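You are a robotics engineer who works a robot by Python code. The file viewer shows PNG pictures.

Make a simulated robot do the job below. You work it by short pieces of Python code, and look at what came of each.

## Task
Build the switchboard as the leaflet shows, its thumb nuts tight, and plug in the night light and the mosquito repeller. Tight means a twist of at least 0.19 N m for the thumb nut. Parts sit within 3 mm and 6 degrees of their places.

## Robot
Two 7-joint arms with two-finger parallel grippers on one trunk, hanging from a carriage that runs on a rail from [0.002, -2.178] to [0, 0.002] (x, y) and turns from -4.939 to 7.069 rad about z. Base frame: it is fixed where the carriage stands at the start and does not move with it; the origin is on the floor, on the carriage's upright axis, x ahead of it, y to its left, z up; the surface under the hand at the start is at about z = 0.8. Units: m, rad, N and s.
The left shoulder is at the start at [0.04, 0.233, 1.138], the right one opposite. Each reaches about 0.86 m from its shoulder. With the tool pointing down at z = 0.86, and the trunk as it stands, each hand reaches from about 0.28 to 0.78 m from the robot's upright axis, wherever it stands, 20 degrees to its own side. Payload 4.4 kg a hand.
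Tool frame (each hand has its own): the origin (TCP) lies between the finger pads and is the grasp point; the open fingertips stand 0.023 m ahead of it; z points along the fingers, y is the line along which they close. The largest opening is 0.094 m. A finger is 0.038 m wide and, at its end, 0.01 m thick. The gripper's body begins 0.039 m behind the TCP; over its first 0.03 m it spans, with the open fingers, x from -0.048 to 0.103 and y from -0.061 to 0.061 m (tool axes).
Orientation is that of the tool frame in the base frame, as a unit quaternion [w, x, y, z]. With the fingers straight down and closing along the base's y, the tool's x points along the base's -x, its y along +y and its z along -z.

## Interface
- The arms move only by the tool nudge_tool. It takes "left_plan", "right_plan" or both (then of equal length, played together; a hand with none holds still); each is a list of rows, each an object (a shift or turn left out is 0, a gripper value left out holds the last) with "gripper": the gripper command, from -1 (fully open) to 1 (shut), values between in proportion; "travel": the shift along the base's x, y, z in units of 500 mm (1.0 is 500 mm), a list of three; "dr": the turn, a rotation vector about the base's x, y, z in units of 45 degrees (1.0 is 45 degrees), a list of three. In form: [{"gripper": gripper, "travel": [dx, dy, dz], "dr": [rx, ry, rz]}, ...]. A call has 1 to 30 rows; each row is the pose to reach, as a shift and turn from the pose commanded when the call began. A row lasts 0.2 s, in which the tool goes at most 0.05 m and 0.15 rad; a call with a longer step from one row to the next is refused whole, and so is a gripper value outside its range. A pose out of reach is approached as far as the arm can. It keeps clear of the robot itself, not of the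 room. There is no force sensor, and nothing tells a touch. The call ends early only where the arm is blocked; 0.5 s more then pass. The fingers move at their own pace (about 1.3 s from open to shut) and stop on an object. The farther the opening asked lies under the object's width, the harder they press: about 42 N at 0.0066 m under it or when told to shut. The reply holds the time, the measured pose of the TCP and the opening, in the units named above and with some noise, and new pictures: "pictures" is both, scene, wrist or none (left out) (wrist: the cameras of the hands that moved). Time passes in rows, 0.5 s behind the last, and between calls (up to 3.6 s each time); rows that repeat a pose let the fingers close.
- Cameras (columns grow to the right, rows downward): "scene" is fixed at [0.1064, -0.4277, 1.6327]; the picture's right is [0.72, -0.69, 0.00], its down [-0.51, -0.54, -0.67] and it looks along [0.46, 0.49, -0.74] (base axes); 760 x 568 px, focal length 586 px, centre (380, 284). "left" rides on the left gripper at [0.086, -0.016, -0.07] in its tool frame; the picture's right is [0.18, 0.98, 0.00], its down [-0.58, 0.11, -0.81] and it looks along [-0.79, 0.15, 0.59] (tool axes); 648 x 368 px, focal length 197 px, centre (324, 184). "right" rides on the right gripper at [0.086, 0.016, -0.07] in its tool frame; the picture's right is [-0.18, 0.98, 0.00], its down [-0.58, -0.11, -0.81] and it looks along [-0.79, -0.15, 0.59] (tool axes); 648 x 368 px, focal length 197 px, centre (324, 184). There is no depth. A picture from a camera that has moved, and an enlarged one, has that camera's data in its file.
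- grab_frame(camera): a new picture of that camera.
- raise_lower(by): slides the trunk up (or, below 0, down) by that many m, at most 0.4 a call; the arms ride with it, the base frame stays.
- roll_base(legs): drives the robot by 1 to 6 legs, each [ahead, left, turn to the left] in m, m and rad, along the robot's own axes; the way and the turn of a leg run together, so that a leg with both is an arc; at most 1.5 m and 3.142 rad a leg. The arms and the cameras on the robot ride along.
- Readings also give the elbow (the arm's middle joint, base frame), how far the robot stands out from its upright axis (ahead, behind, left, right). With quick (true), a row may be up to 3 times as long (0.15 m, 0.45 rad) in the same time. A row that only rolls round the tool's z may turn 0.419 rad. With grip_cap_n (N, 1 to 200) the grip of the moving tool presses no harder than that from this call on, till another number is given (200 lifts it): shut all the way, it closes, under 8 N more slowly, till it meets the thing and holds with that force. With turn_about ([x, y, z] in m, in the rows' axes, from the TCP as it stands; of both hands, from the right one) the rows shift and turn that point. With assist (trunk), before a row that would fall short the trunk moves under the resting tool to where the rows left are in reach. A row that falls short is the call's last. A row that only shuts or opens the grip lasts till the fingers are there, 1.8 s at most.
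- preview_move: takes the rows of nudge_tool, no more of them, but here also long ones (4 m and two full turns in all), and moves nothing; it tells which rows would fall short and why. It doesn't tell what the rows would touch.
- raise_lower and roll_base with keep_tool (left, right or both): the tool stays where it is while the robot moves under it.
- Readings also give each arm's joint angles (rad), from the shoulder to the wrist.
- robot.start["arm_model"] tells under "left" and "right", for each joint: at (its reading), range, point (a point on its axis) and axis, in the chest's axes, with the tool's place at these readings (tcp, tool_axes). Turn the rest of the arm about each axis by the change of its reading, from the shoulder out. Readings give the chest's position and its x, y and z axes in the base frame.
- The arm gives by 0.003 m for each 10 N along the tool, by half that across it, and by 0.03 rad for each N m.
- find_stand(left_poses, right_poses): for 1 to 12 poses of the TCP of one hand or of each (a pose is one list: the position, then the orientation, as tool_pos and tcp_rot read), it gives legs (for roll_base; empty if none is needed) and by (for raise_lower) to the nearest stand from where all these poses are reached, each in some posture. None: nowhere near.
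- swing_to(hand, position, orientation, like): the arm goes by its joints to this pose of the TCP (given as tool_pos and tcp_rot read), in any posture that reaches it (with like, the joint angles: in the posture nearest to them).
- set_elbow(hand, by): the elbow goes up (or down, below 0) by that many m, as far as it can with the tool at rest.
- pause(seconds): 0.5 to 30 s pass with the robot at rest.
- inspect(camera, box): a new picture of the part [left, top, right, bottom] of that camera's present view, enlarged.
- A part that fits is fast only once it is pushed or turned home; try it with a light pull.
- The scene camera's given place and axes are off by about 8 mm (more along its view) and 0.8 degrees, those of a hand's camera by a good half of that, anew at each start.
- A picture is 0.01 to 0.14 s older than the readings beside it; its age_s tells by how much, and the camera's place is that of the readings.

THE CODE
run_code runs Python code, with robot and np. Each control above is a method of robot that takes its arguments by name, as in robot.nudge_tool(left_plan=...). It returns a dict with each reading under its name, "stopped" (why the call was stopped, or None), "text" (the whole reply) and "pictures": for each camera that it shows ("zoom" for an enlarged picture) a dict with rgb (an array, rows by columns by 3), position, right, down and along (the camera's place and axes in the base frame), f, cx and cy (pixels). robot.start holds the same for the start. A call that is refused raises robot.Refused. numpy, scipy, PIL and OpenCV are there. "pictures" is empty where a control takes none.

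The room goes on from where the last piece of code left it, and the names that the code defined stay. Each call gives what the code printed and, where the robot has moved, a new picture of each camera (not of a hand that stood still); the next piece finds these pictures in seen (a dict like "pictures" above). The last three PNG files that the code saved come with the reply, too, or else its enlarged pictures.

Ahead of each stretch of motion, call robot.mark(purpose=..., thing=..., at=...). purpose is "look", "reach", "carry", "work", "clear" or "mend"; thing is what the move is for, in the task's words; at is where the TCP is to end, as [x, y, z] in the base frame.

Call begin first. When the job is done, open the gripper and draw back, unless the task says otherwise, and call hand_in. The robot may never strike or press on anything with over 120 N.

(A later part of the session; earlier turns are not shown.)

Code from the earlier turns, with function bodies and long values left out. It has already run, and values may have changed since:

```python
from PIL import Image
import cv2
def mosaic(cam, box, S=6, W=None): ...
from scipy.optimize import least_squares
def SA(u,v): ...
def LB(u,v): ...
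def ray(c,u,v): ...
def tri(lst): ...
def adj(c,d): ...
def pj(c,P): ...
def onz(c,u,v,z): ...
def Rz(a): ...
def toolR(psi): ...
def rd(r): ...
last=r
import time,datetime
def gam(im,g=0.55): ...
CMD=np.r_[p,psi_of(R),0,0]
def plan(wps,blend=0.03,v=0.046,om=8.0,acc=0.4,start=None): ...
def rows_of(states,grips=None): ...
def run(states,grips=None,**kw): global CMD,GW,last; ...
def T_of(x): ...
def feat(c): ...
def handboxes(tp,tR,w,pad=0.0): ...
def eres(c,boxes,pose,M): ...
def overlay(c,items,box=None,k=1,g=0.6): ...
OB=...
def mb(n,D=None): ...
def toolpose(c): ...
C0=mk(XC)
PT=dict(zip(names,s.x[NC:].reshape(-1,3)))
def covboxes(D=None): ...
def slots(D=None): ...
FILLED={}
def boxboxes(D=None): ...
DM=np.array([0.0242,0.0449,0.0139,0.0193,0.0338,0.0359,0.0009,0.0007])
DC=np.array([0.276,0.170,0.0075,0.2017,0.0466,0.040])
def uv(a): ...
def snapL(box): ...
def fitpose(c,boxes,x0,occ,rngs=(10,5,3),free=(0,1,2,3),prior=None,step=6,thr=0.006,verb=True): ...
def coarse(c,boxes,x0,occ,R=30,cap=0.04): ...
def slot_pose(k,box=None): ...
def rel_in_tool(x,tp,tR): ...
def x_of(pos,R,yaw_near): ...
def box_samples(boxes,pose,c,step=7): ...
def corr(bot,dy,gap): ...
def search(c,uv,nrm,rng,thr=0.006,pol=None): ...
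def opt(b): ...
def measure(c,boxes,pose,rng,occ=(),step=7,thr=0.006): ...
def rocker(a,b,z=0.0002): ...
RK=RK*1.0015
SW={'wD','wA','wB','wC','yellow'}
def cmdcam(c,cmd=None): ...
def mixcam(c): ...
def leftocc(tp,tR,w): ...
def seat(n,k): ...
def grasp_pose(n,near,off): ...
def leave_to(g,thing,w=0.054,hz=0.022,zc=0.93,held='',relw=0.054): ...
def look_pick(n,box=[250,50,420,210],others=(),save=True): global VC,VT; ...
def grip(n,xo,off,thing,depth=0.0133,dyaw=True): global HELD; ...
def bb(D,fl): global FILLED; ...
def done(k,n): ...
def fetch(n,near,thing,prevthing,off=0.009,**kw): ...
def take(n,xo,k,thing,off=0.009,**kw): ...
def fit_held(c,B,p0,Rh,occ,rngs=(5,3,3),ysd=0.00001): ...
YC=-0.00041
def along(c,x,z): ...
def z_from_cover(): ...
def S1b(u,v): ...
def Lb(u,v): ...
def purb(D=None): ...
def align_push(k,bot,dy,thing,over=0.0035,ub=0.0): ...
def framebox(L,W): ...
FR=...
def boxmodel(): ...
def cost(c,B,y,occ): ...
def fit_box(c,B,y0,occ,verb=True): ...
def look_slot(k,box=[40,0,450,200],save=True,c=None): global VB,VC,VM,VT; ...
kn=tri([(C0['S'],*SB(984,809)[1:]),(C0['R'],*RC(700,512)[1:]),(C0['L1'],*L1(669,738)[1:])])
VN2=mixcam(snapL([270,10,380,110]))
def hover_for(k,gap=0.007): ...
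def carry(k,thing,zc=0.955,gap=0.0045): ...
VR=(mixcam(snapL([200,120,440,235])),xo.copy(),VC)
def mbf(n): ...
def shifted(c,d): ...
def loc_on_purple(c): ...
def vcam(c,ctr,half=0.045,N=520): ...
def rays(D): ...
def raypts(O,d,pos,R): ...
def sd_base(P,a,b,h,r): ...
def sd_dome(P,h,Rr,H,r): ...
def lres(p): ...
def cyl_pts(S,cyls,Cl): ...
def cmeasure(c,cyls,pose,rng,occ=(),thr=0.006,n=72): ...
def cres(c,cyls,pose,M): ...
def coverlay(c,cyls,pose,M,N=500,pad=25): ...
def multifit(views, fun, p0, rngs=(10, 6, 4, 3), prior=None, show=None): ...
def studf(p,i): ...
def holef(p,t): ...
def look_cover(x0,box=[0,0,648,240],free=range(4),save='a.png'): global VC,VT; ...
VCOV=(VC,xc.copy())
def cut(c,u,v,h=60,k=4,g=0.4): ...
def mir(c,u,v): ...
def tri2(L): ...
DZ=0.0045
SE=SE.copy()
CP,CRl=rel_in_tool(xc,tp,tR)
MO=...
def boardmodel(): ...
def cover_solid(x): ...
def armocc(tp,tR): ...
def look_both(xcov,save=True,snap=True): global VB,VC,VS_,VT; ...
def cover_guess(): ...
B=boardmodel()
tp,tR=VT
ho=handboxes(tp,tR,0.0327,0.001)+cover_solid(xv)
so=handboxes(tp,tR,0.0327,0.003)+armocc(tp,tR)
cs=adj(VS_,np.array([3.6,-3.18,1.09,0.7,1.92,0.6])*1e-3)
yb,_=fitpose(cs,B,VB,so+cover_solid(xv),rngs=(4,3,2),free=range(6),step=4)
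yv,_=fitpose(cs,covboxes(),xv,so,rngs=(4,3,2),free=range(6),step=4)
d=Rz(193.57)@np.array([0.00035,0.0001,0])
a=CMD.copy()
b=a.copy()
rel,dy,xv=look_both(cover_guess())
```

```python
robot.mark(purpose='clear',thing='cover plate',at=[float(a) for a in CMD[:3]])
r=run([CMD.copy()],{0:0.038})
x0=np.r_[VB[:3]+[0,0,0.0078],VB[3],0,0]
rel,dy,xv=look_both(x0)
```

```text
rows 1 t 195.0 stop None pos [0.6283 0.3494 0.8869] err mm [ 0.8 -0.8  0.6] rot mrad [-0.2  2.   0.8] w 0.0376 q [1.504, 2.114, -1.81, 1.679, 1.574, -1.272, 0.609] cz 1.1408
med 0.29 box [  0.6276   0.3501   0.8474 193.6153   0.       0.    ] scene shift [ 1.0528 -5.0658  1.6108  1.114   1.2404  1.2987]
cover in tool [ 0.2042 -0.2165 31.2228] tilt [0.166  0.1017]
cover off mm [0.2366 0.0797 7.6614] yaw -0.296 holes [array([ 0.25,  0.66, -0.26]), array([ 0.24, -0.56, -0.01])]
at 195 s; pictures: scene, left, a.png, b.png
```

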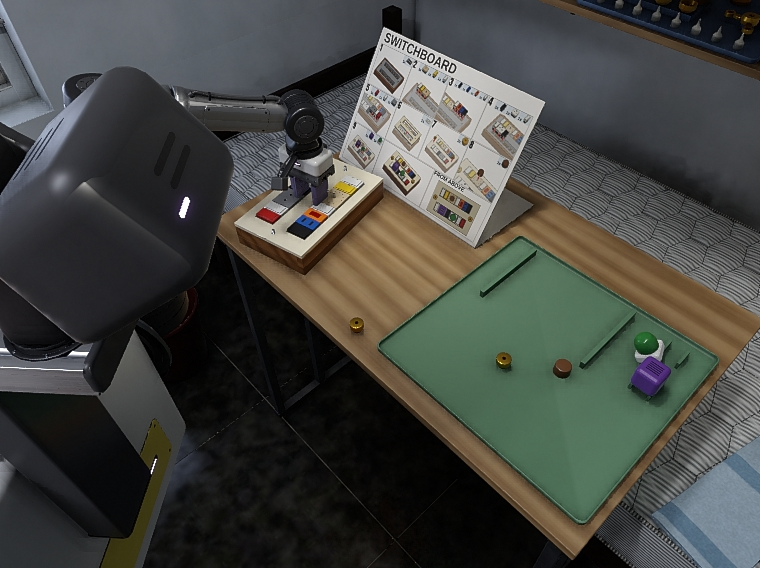

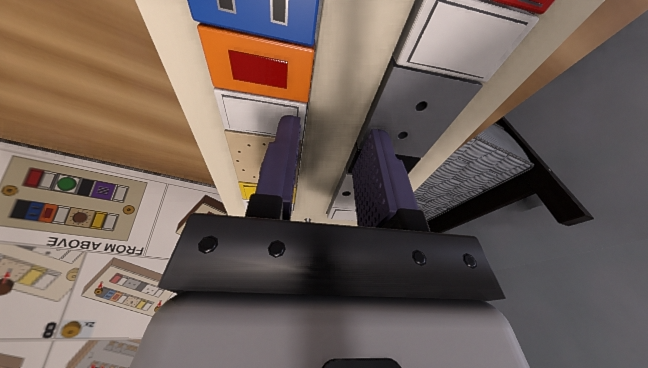

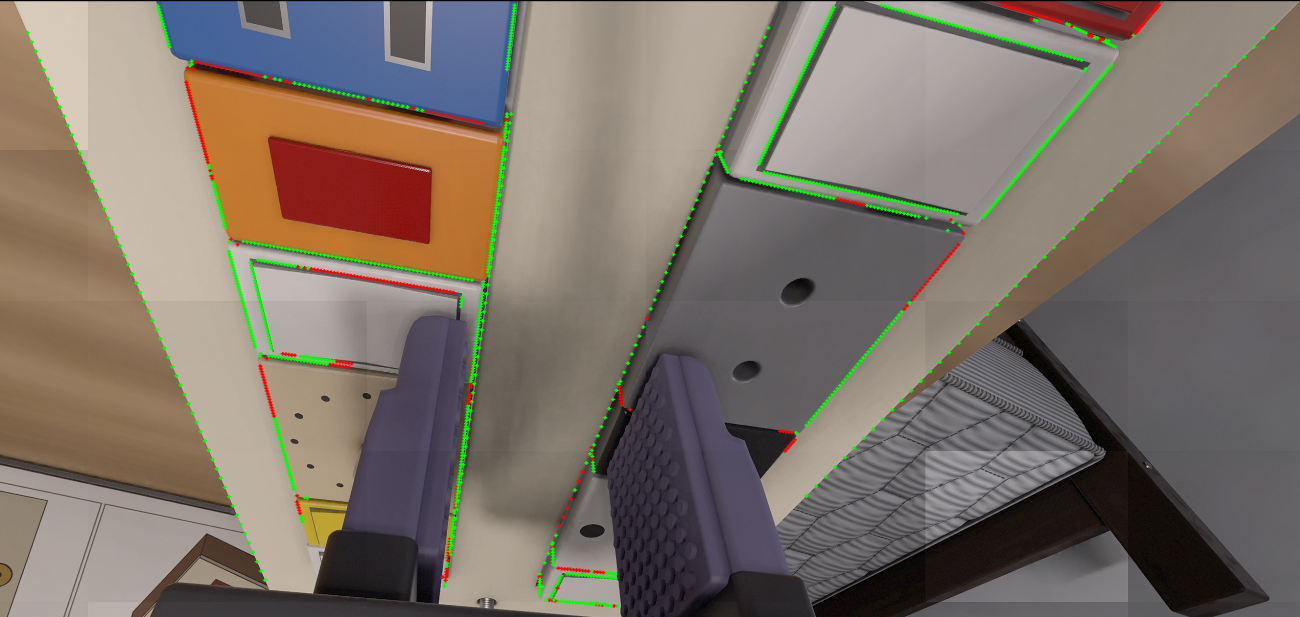

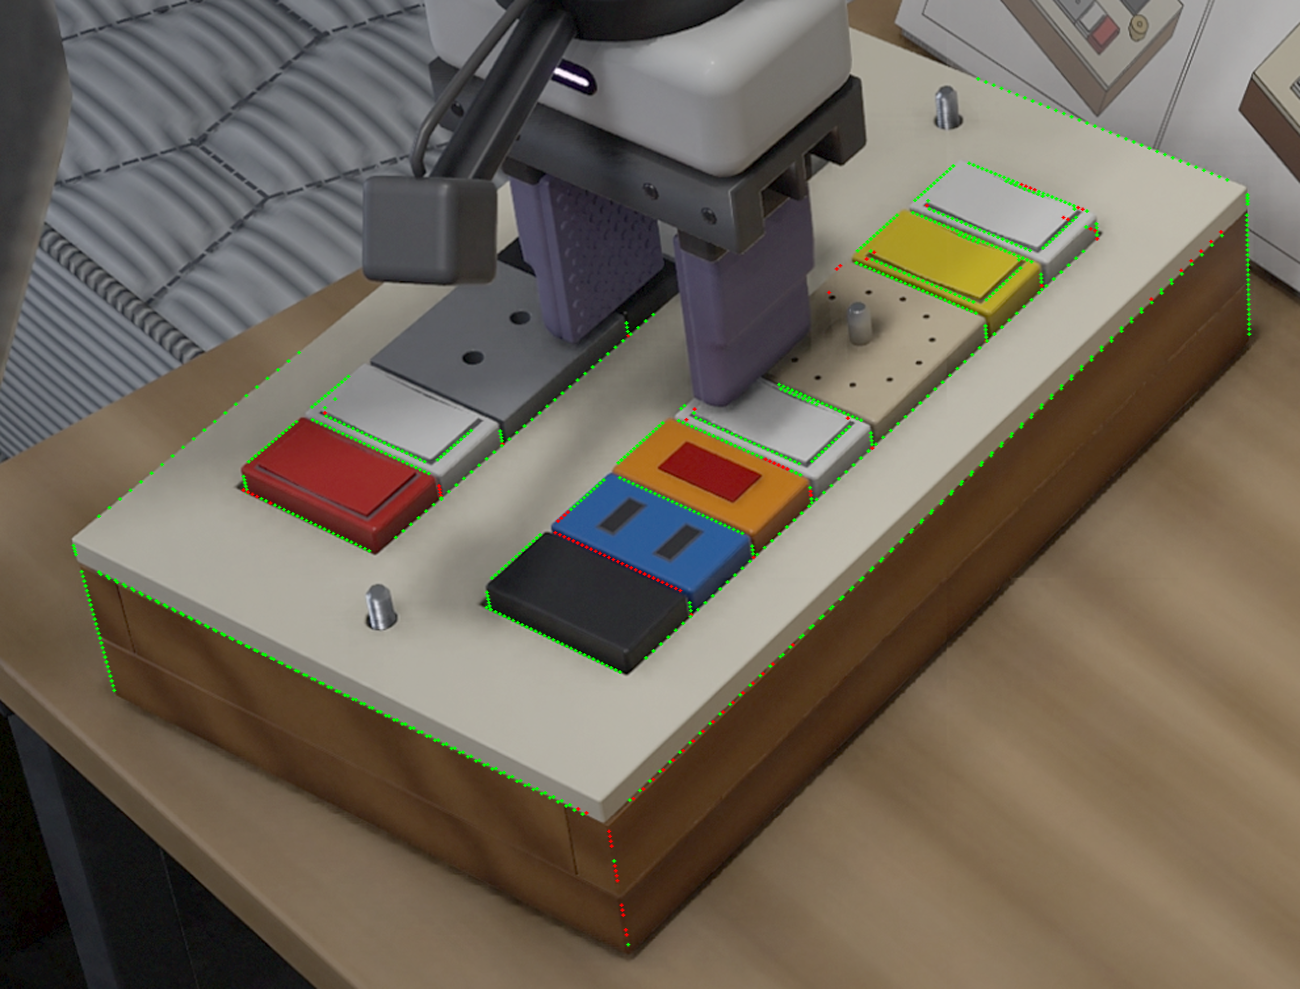

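```python
OB['box'][:4]=[0.6278,0.3498,0.8473,193.6];OB['cover']=np.r_[xv[:2]+(OB['box']-VB)[:2],0.8551,xv[3],0,0]
dzv=np.array([0,0,-DZ])
NV=[(C0['L2'],0),(C0['S'],0),(C0['R'],0),(C0['L'],0),(shifted(VN2,dzv),1),(shifted(VCOV[0],dzv),2)]
def nutc(D): return [(D[0]*1e-3,-D[1]*1e-3,0,0.0007,'tsb'),(D[2]*1e-3,-D[3]*1e-3,-D[1]*1e-3+0.002,0.0005,'sb'),(D[4]*1e-3,0,0,0,'h')]
ND=np.array([12,10.5,8.5,20,3.3])
def ccoarse(c,cyls,pos,occ=(),R=30):
    best=(-1,None);d=pos-c['position'];L=np.linalg.norm(d);d/=L;a=np.cross(d,[0,0,1]);a/=np.linalg.norm(a);b=np.cross(d,a);k=(pos-c['position'])@c['along']/c['f']
    M=cmeasure(c,cyls,(pos,np.eye(3)),2,occ,thr=-1);p,e=cyl_pts(M['S'],cyls,c['position']-pos);P=p+pos;n=M['n'];F=feat(c);gr=np.arange(-R,R+1,1.5)
    for dz in(-0.0015,0,0.0015):
        D=np.array([i*k*a+j*k*b+dz*d for i in gr for j in gr]);U=pj(c,P[None]+D[:,None]);g=[]
        for sg in(-1.5,1.5):
            G=(U+sg*n[None]-0.5).astype(np.float32);g.append(cv2.remap(F,G[...,0],G[...,1],cv2.INTER_LINEAR,borderMode=cv2.BORDER_REPLICATE))
        sc=np.minimum(np.linalg.norm(g[0]-g[1],axis=2),0.15).mean(1);i=sc.argmax()
        if sc[i]>best[0]:best=(sc[i],D[i])
    return pos+best[1]
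p0=np.r_[ND,PT['nut2']*1e3,ccoarse(NV[4][0],nutc(ND),PT['nut2'])*1e3,ccoarse(NV[5][0],nutc(ND),PT['nut2'])*1e3]
pn=multifit([(c,[],t) for c,t in NV],lambda p,t:(nutc(p),(p[5+3*t:8+3*t]*1e-3,np.eye(3))),p0,rngs=(14,10,6,4,3),show='a.png');ND=pn[:5]
def knobc(D): return [(D[0]*1e-3,-D[1]*1e-3,0,D[2]*1e-3,'tsb')]
pk=multifit([(C0['S'],[],0),(C0['R'],[],0),(C0['L1'],[],0),(shifted(VR[0],dzv),[],1)],lambda p,t:(knobc(p),(p[3+3*t:6+3*t]*1e-3,np.eye(3))),np.r_[13.5,18,1.5,kn*1e3,ccoarse(shifted(VR[0],dzv),knobc([13.5,18,1.5]),kn)*1e3],rngs=(12,8,5,3),show='b.png')
print('leaflet BR',tri([(C0['S'],*SA(1502,652)[1:]),(C0['L'],*LB(151,897)[1:])]),'BL',onz(C0['S'],*SA(682,104)[1:],0.8015))
for u,v,y in((546,102,0.06),(384.5,27.5,0.485)):
    d=ray(C0['S'],(u-200)*6,(v-20)*6);print(C0['S']['position']+d*(y-C0['S']['position'][1])/d[1])
```

```text
n 1126 med 0.29 p [  12.31   11.57    8.03   20.08    3.32  625.47 -156.16  823.98  625.5  -156.46  824.49  625.97 -156.8   823.43]
  n 480 med 0.48 p [  14.     20.46    2.82  686.17 -231.09  822.33  689.34 -231.59  819.78]
leaflet BR [0.8044 0.0586 0.803 ] BL [0.8056 0.4827 0.8015]
[0.9553 0.06   1.0635]
[0.9602 0.485  1.0588]
at 195 s; pictures: a.png, b.png
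```

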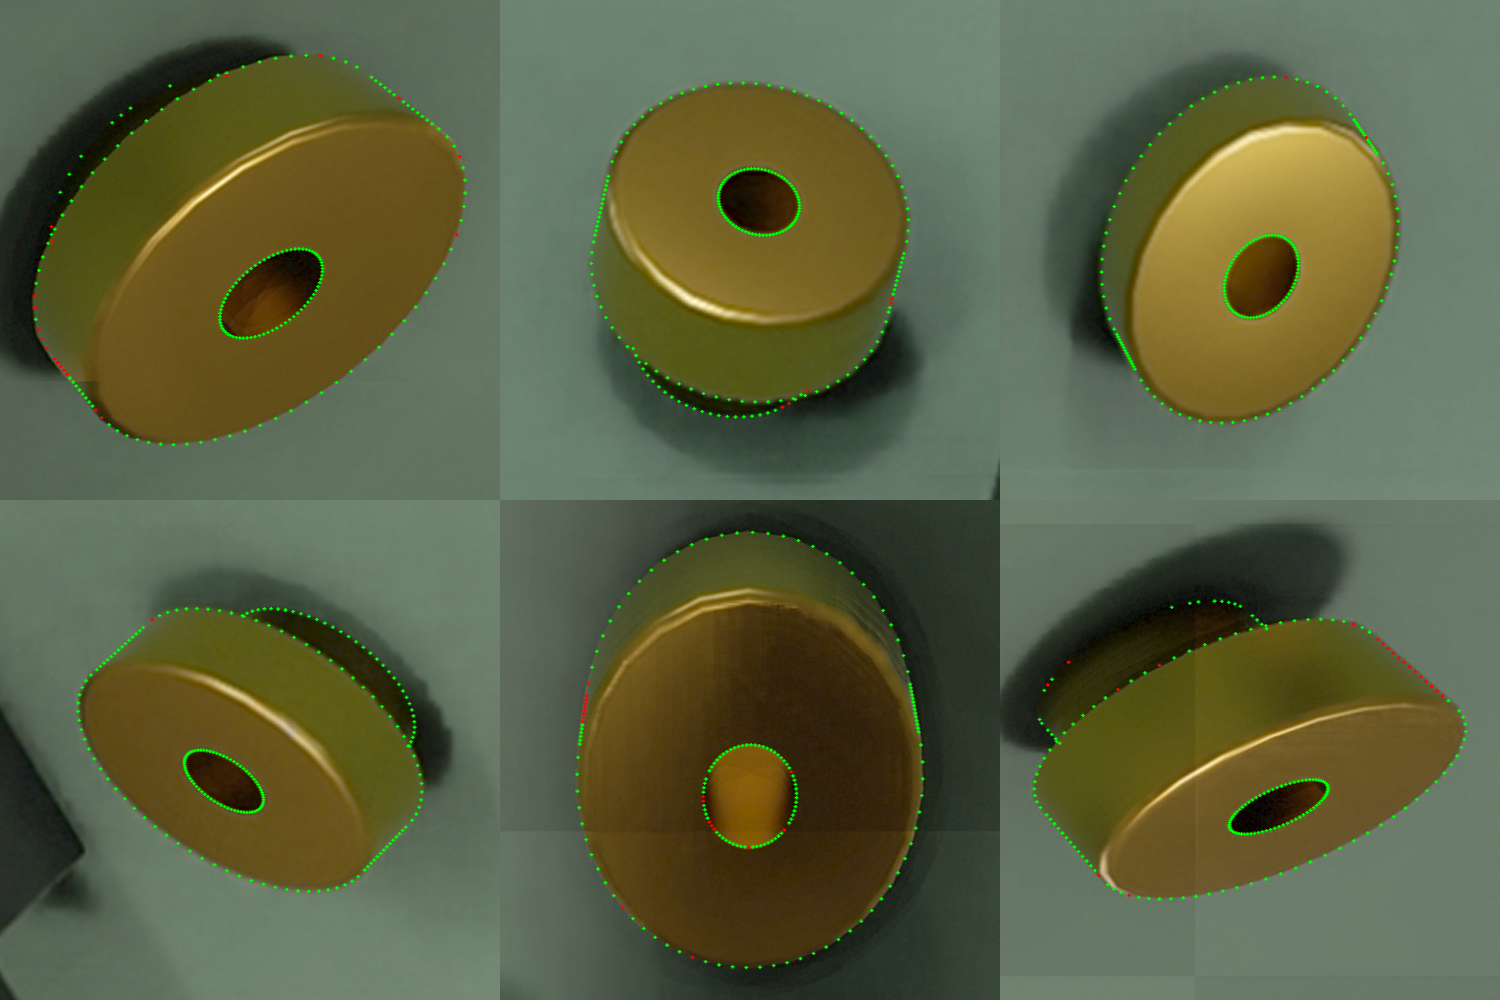

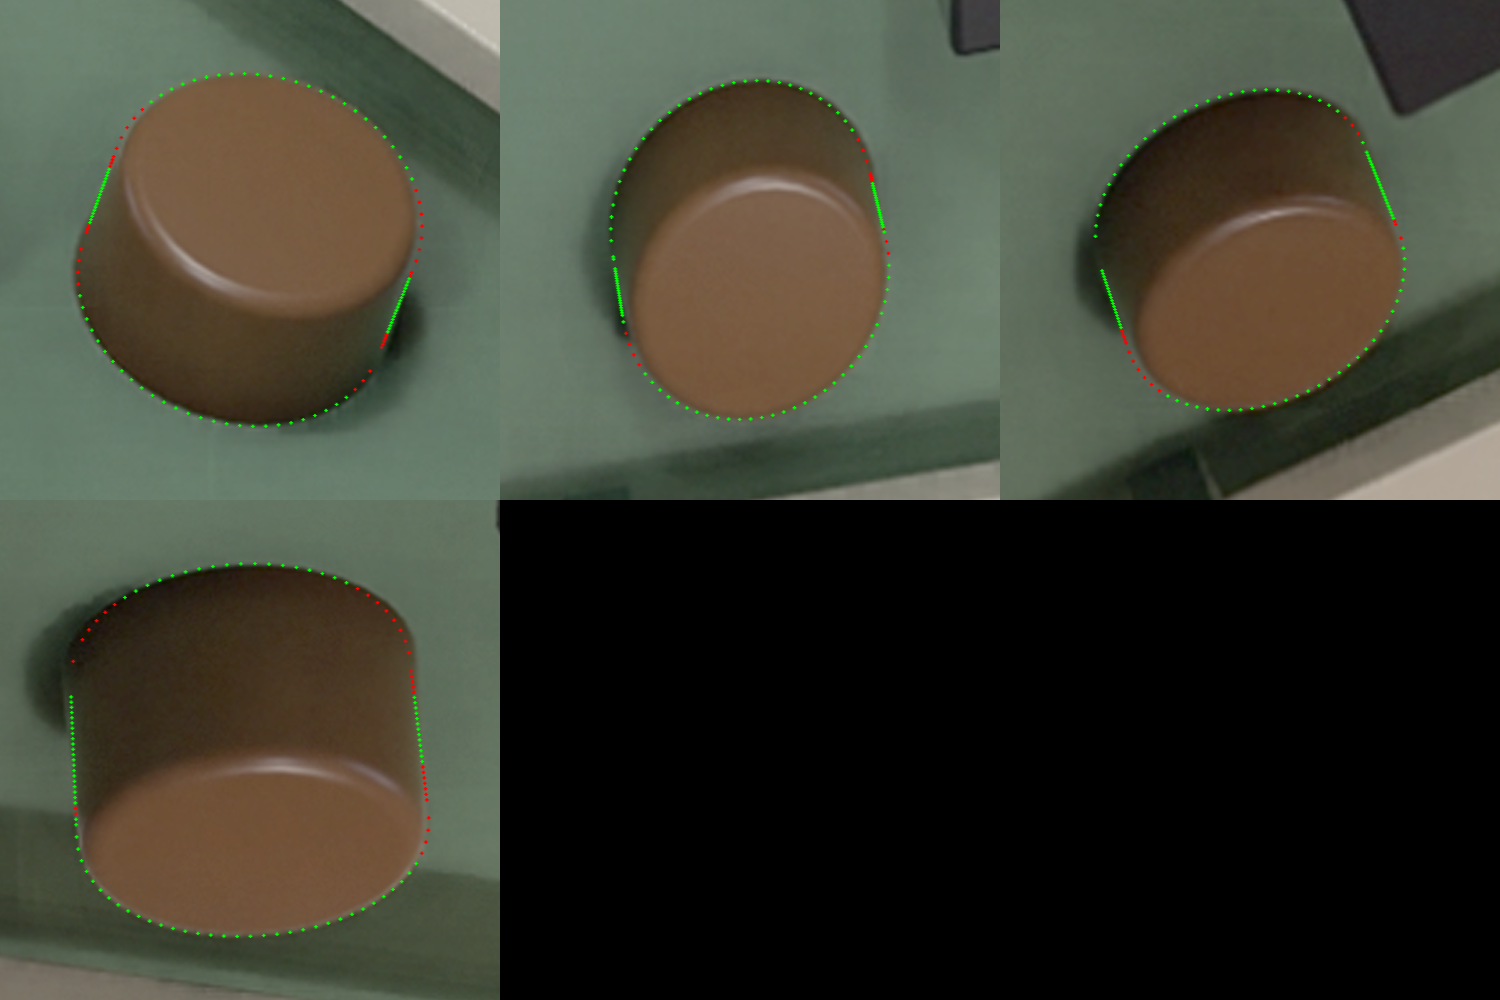

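```python
import inspect as _i
r=robot.grab_frame(camera='scene');Image.fromarray(cv2.resize(gam(r['pictures']['scene']['rgb'],0.8),None,fx=2,fy=2,interpolation=cv2.INTER_CUBIC)).save('a.png')
r2=robot.grab_frame(camera='left');Image.fromarray(cv2.resize(gam(r2['pictures']['left']['rgb'],0.7),None,fx=2,fy=2,interpolation=cv2.INTER_CUBIC)).save('b.png')
print(r['text']);print(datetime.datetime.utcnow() if hasattr(datetime,'datetime') else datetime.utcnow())
print(pn,pk,len(NV))
```

```text
taken
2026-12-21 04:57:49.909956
[  12.3096   11.5667    8.0255   20.0849    3.3219  625.4693 -156.1584  823.9816  625.4997 -156.4578  824.4891  625.9666 -156.7989  823.4277] [  14.0008   20.4632    2.8181  686.1686 -231.0851  822.3317  689.3433 -231.594   819.7794] 6
at 195 s; pictures: a.png, b.png
```

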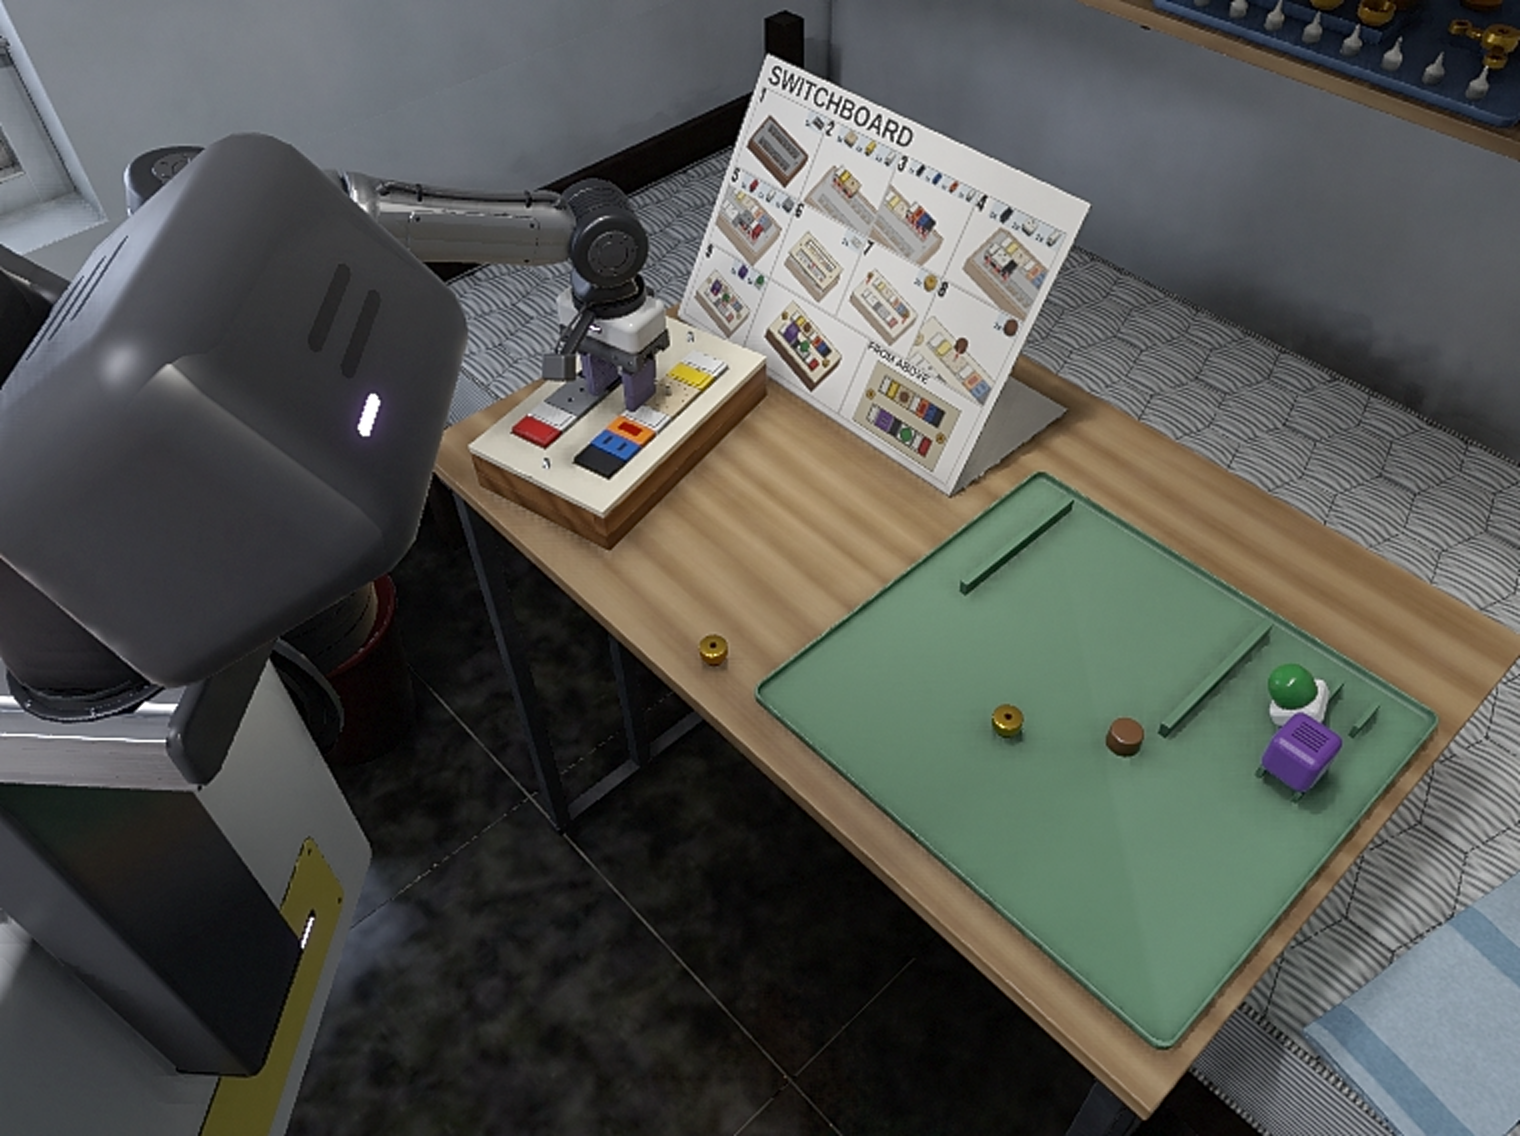

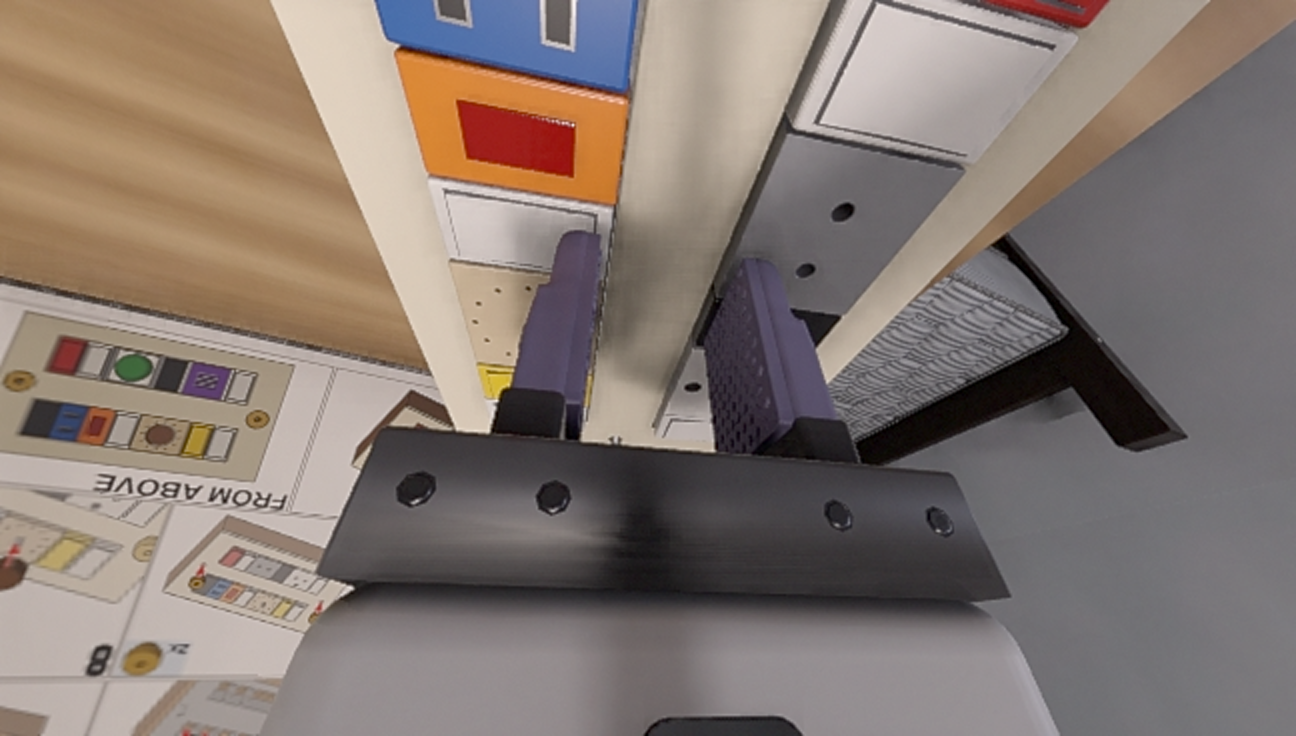

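```python
g=np.array([0.5002,0.0703,0.834,240.])
st=plan([[CMD[0],CMD[1],0.925,CMD[3]],[g[0],g[1],0.925,g[3]],[g[0],g[1],g[2]+0.020,g[3]]],blend=[0.025,0.045])
t=robot.preview_move(left_plan=rows_of(st))['text'];print(t)
if 'short' not in t.lower() or 'no row' in t.lower() or 'none' in t.lower():
    robot.mark(purpose='reach',thing='thumb nut',at=[float(a) for a in g[:3]])
    run(st)
    VC=mixcam(snapL([230,50,440,220]));tp,tR=toolpose(VC);VT=(tp,tR)
    Image.fromarray(gam(VC['rgb'])).save('a.png')
```

```text
every row is in reach
rows 12 t 197.9 stop None pos [0.501  0.0706 0.8554] err mm [0.8 0.3 1.4] rot mrad [ 2.7 -0.7 -4.4] w 0.0376 q [1.328, 1.758, -1.799, 2.367, 1.257, -1.218, 2.517] cz 1.1361
at 198 s; pictures: scene, left, a.png
```

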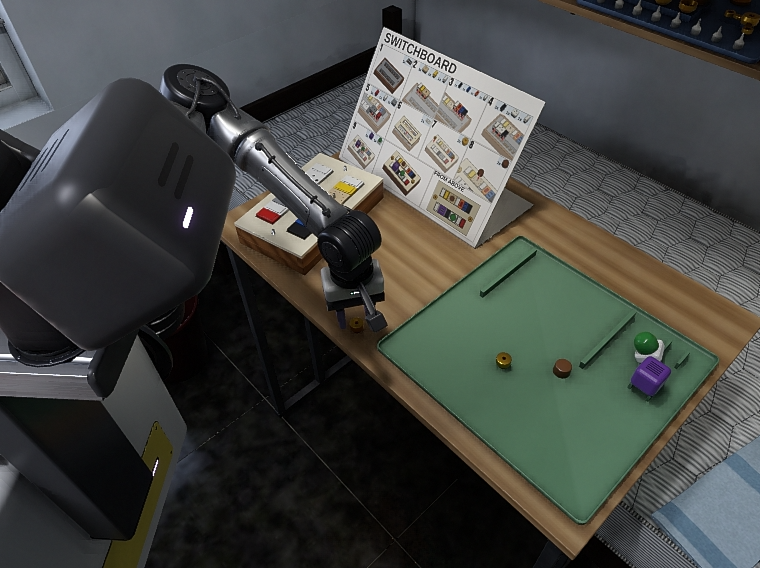

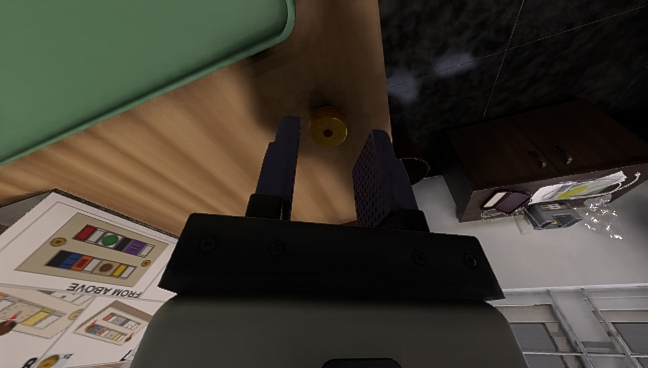

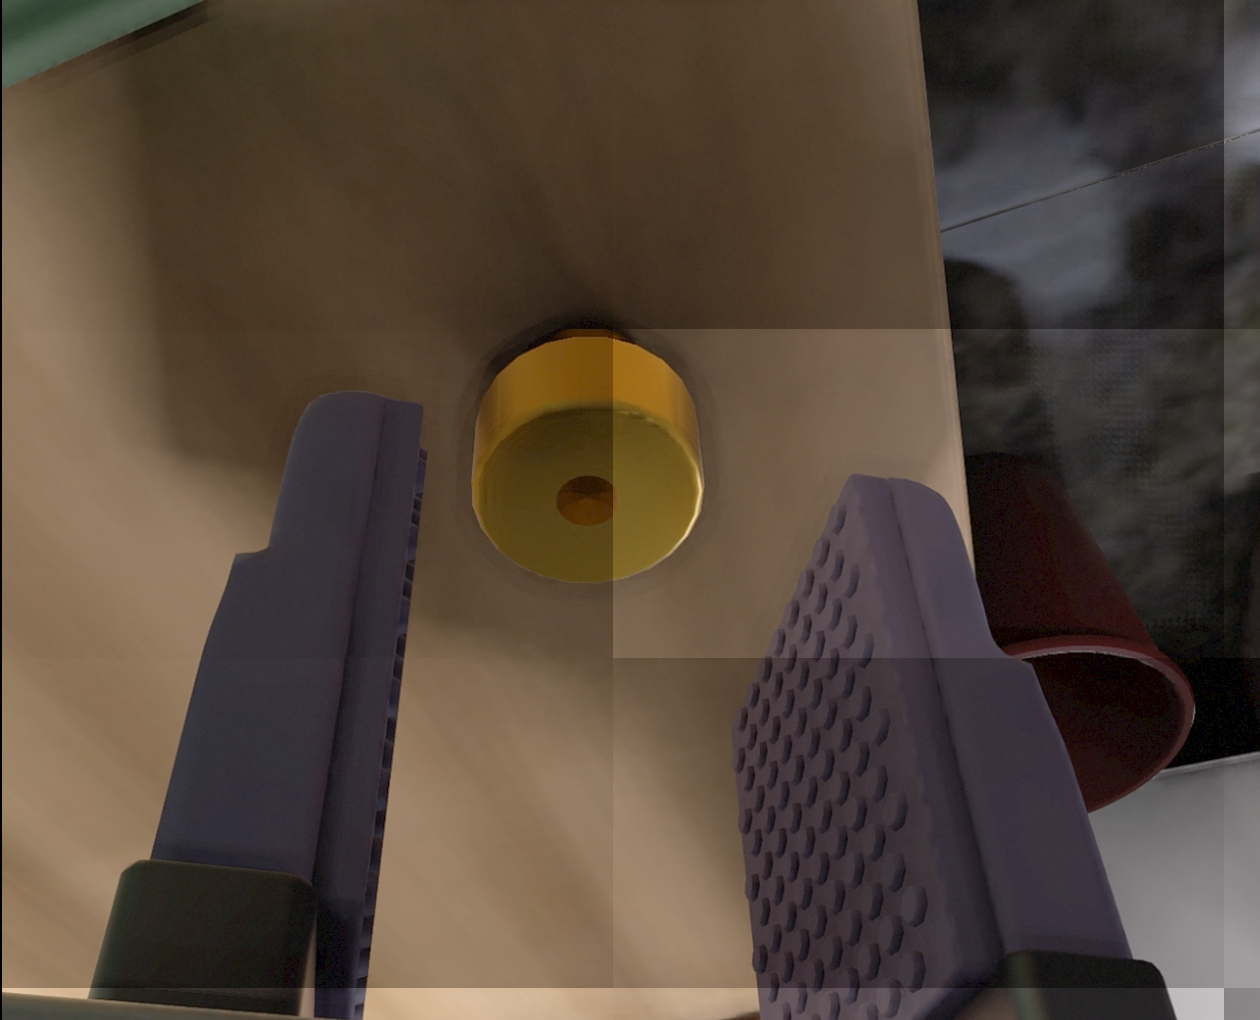

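```python
def tile(P):  # one enlarged tile round a world point
    c0=cmdcam(dict(f=197,cx=324,cy=184));u=pj(c0,np.array(P));l=int(u[0]-51);t=max(0,int(u[1]-27))
    return mixcam(snapL([l,t,l+102,t+55]))
I3=np.eye(3)
def look_nut(P,save='a.png',D=None,R=30,occx=()):
    global VC,VT
    D=ND if D is None else D
    VC=tile(np.array(P)-[0,0,0.007]);tp,tR=toolpose(VC);VT=(tp,tR);occ=handboxes(tp,tR,last['left_width'],-0.0005)+list(occx)
    p=ccoarse(VC,nutc(D),np.array(P,float),occ,R=R)
    p=multifit([(VC,occ,0)],lambda p,t:(nutc(D),(p*1e-3,I3)),p*1e3,rngs=(8,5,3,3),show=save)*1e-3
    print('nut top',p,'in tool',np.round((p-tp)@tR*1e3,2));return p
n1=look_nut([0.5002,0.0703,0.8204])
VN1=[(VC,handboxes(*VT,last['left_width'],-0.0005),0)]
# size with the top fixed at the table + height
pp=multifit(VN1,lambda p,t:(nutc([p[2],p[3],p[4],ND[3],p[5]]),(np.r_[p[:2]*1e-3,0.8205],I3)),np.r_[n1[:2]*1e3,ND[0],ND[1],ND[2],ND[4]],rngs=(6,4,3),show='b.png')
```

```text
n 181 med 0.25 p [501.    67.71 820.3 ]
nut top [0.501  0.0677 0.8203] in tool [ 1.93 -2.03 33.69]
  n 180 med 0.24 p [500.94  67.54  12.33  11.4    7.66   3.31]
at 198 s; pictures: a.png, b.png
```

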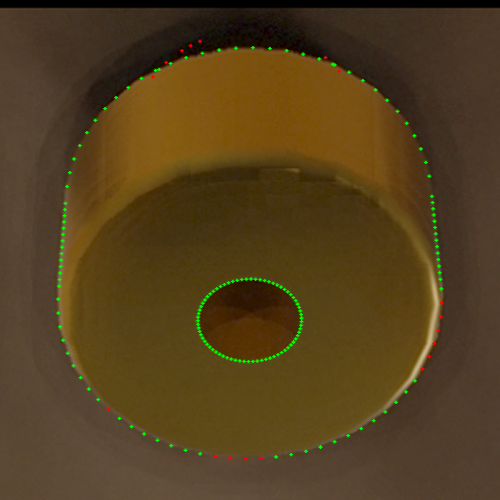

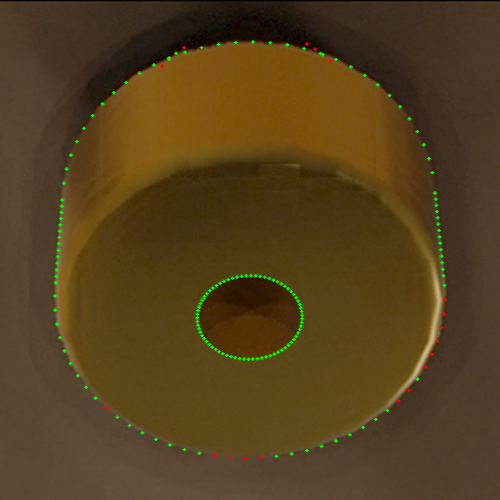

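```python
tR=toolR(240.);g=np.r_[n1[:2]-(tR@[0,YC,0])[:2],0.8343,240.]
robot.mark(purpose='reach',thing='thumb nut',at=[float(a) for a in g[:3]])
run(plan([g],v=0.02))
n1b=look_nut(n1)
```

```text
rows 4 t 199.0 stop None pos [0.5021 0.0678 0.8343] err mm [ 1.5 -0.1  0. ] rot mrad [ 3.5  2.  -4.4] w 0.0376 q [1.295, 1.721, -1.833, 2.339, 1.211, -1.168, 2.543] cz 1.1361
  n 187 med 0.18 p [500.97  68.44 820.62]
nut top [0.501  0.0684 0.8206] in tool [-0.58 -0.06 13.68]
at 199 s; pictures: scene, left, a.png
```

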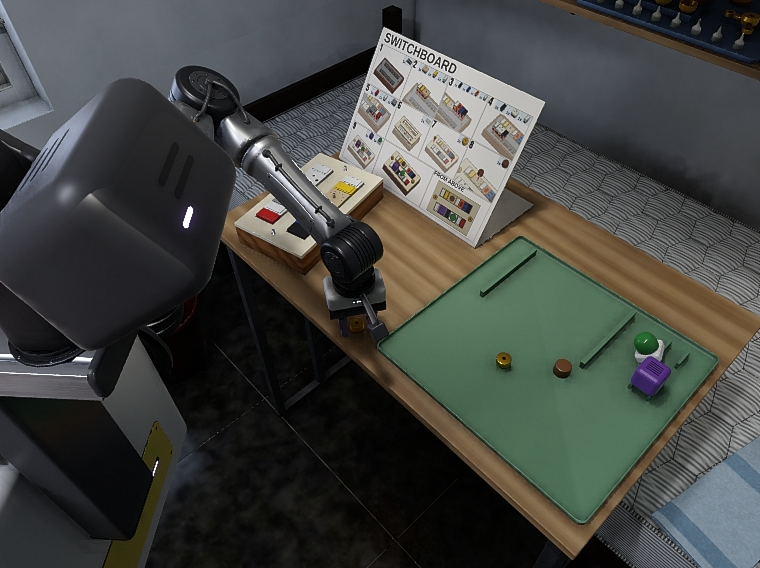

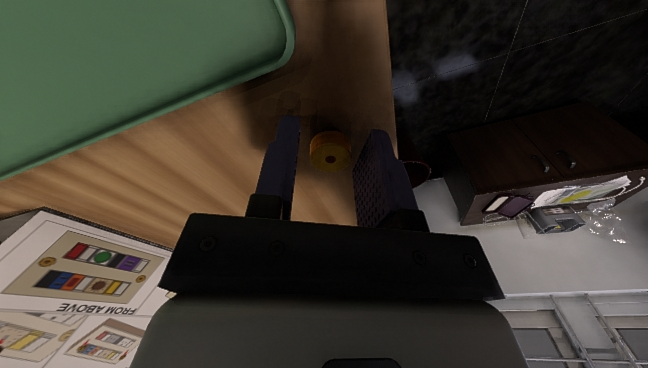

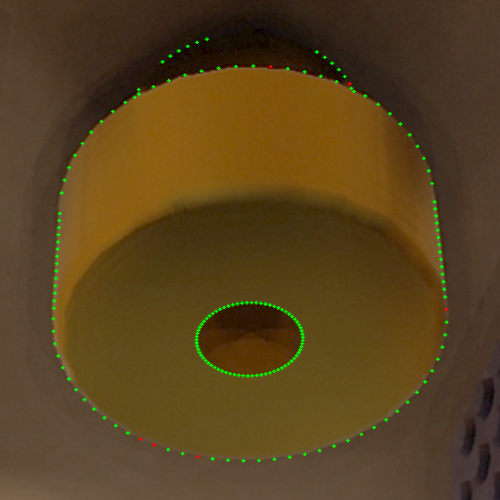

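```python
pb,Rb=T_of(np.r_[OB['box'][:4],0,0]);STN=pb+Rb@[0.118,0,0.018];STF=pb+Rb@[-0.118,0,0.018];print(STN,STF)
robot.mark(purpose='reach',thing='thumb nut',at=[float(a) for a in CMD[:3]])
run([CMD.copy()],{0:0.0},grip_cap_n=20)
st=plan([[CMD[0],CMD[1],0.925,CMD[3]],[STN[0],STN[1],0.925,310],[STN[0],STN[1],0.909,310]],blend=[0.05,0.03])
print(np.round(np.array(st)[:,:4],3))
t=robot.preview_move(left_plan=rows_of(st))['text'];print(t)
n1c=look_nut(n1b)
```

```text
[0.5131 0.3221 0.8653] [0.7425 0.3775 0.8653]
rows 1 t 200.8 stop None pos [0.502  0.0679 0.8341] err mm [ 1.4 -0.  -0.2] rot mrad [ 3.5  2.  -4.4] w 0.0241 q [1.293, 1.721, -1.834, 2.339, 1.21, -1.166, 2.543] cz 1.1361
[[  0.501   0.068   0.843 240.   ]
 [  0.501   0.068   0.87  240.   ]
 [  0.501   0.078   0.911 242.668]
 [  0.503   0.106   0.924 250.563]
 [  0.504   0.135   0.925 258.458]
 [  0.505   0.164   0.925 266.353]
 [  0.507   0.192   0.925 274.248]
 [  0.508   0.221   0.925 282.144]
 [  0.51    0.25    0.925 290.039]
 [  0.511   0.278   0.925 297.934]
 [  0.512   0.305   0.924 305.386]
 [  0.513   0.322   0.918 309.967]
 [  0.513   0.322   0.909 310.   ]]
every row is in reach
  n 165 med 0.20 p [501.41  68.29 820.86]
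nut top [0.5014 0.0683 0.8209] in tool [-0.67 -0.52 13.44]
at 201 s; pictures: scene, left, a.png
```

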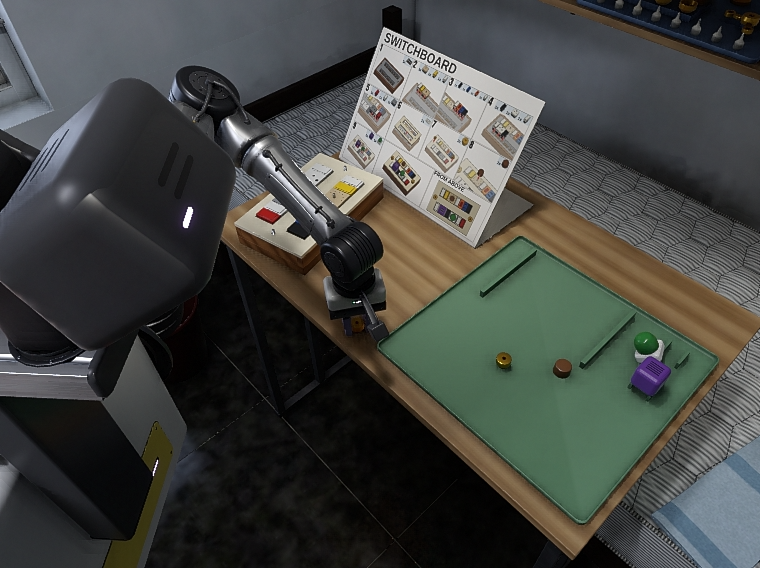

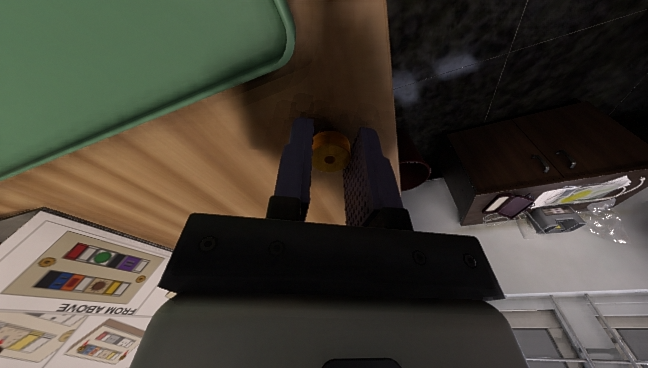

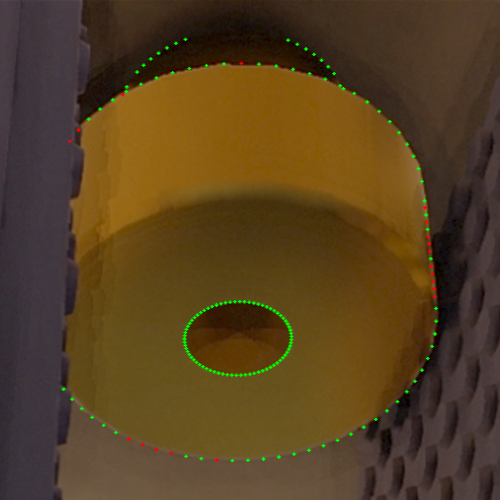

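```python
NH=np.array([-0.00062,-0.00048,0.0135])
o=toolR(310.)@np.r_[NH[:2],0];tg=STN-o
st=plan([[CMD[0],CMD[1],0.925,CMD[3]],[tg[0],tg[1],0.925,310],[tg[0],tg[1],0.910,310]],blend=[0.05,0.03])
robot.mark(purpose='carry',thing='thumb nut',at=[float(tg[0]),float(tg[1]),0.897])
run(st)
VC=mixcam(snapL([130,0,520,215]));VT=toolpose(VC);Image.fromarray(cv2.resize(gam(VC['rgb']),None,fx=0.7,fy=0.7,interpolation=cv2.INTER_AREA)).save('a.png')
```

```text
rows 13 t 203.8 stop None pos [0.5125 0.3226 0.9096] err mm [-0.6  1.3 -0.4] rot mrad [-2.7 -1.  -2.8] w 0.0241 q [1.447, 2.386, -1.754, 2.11, 1.511, -1.293, 2.801] cz 1.1368
at 204 s; pictures: scene, left, a.png
```

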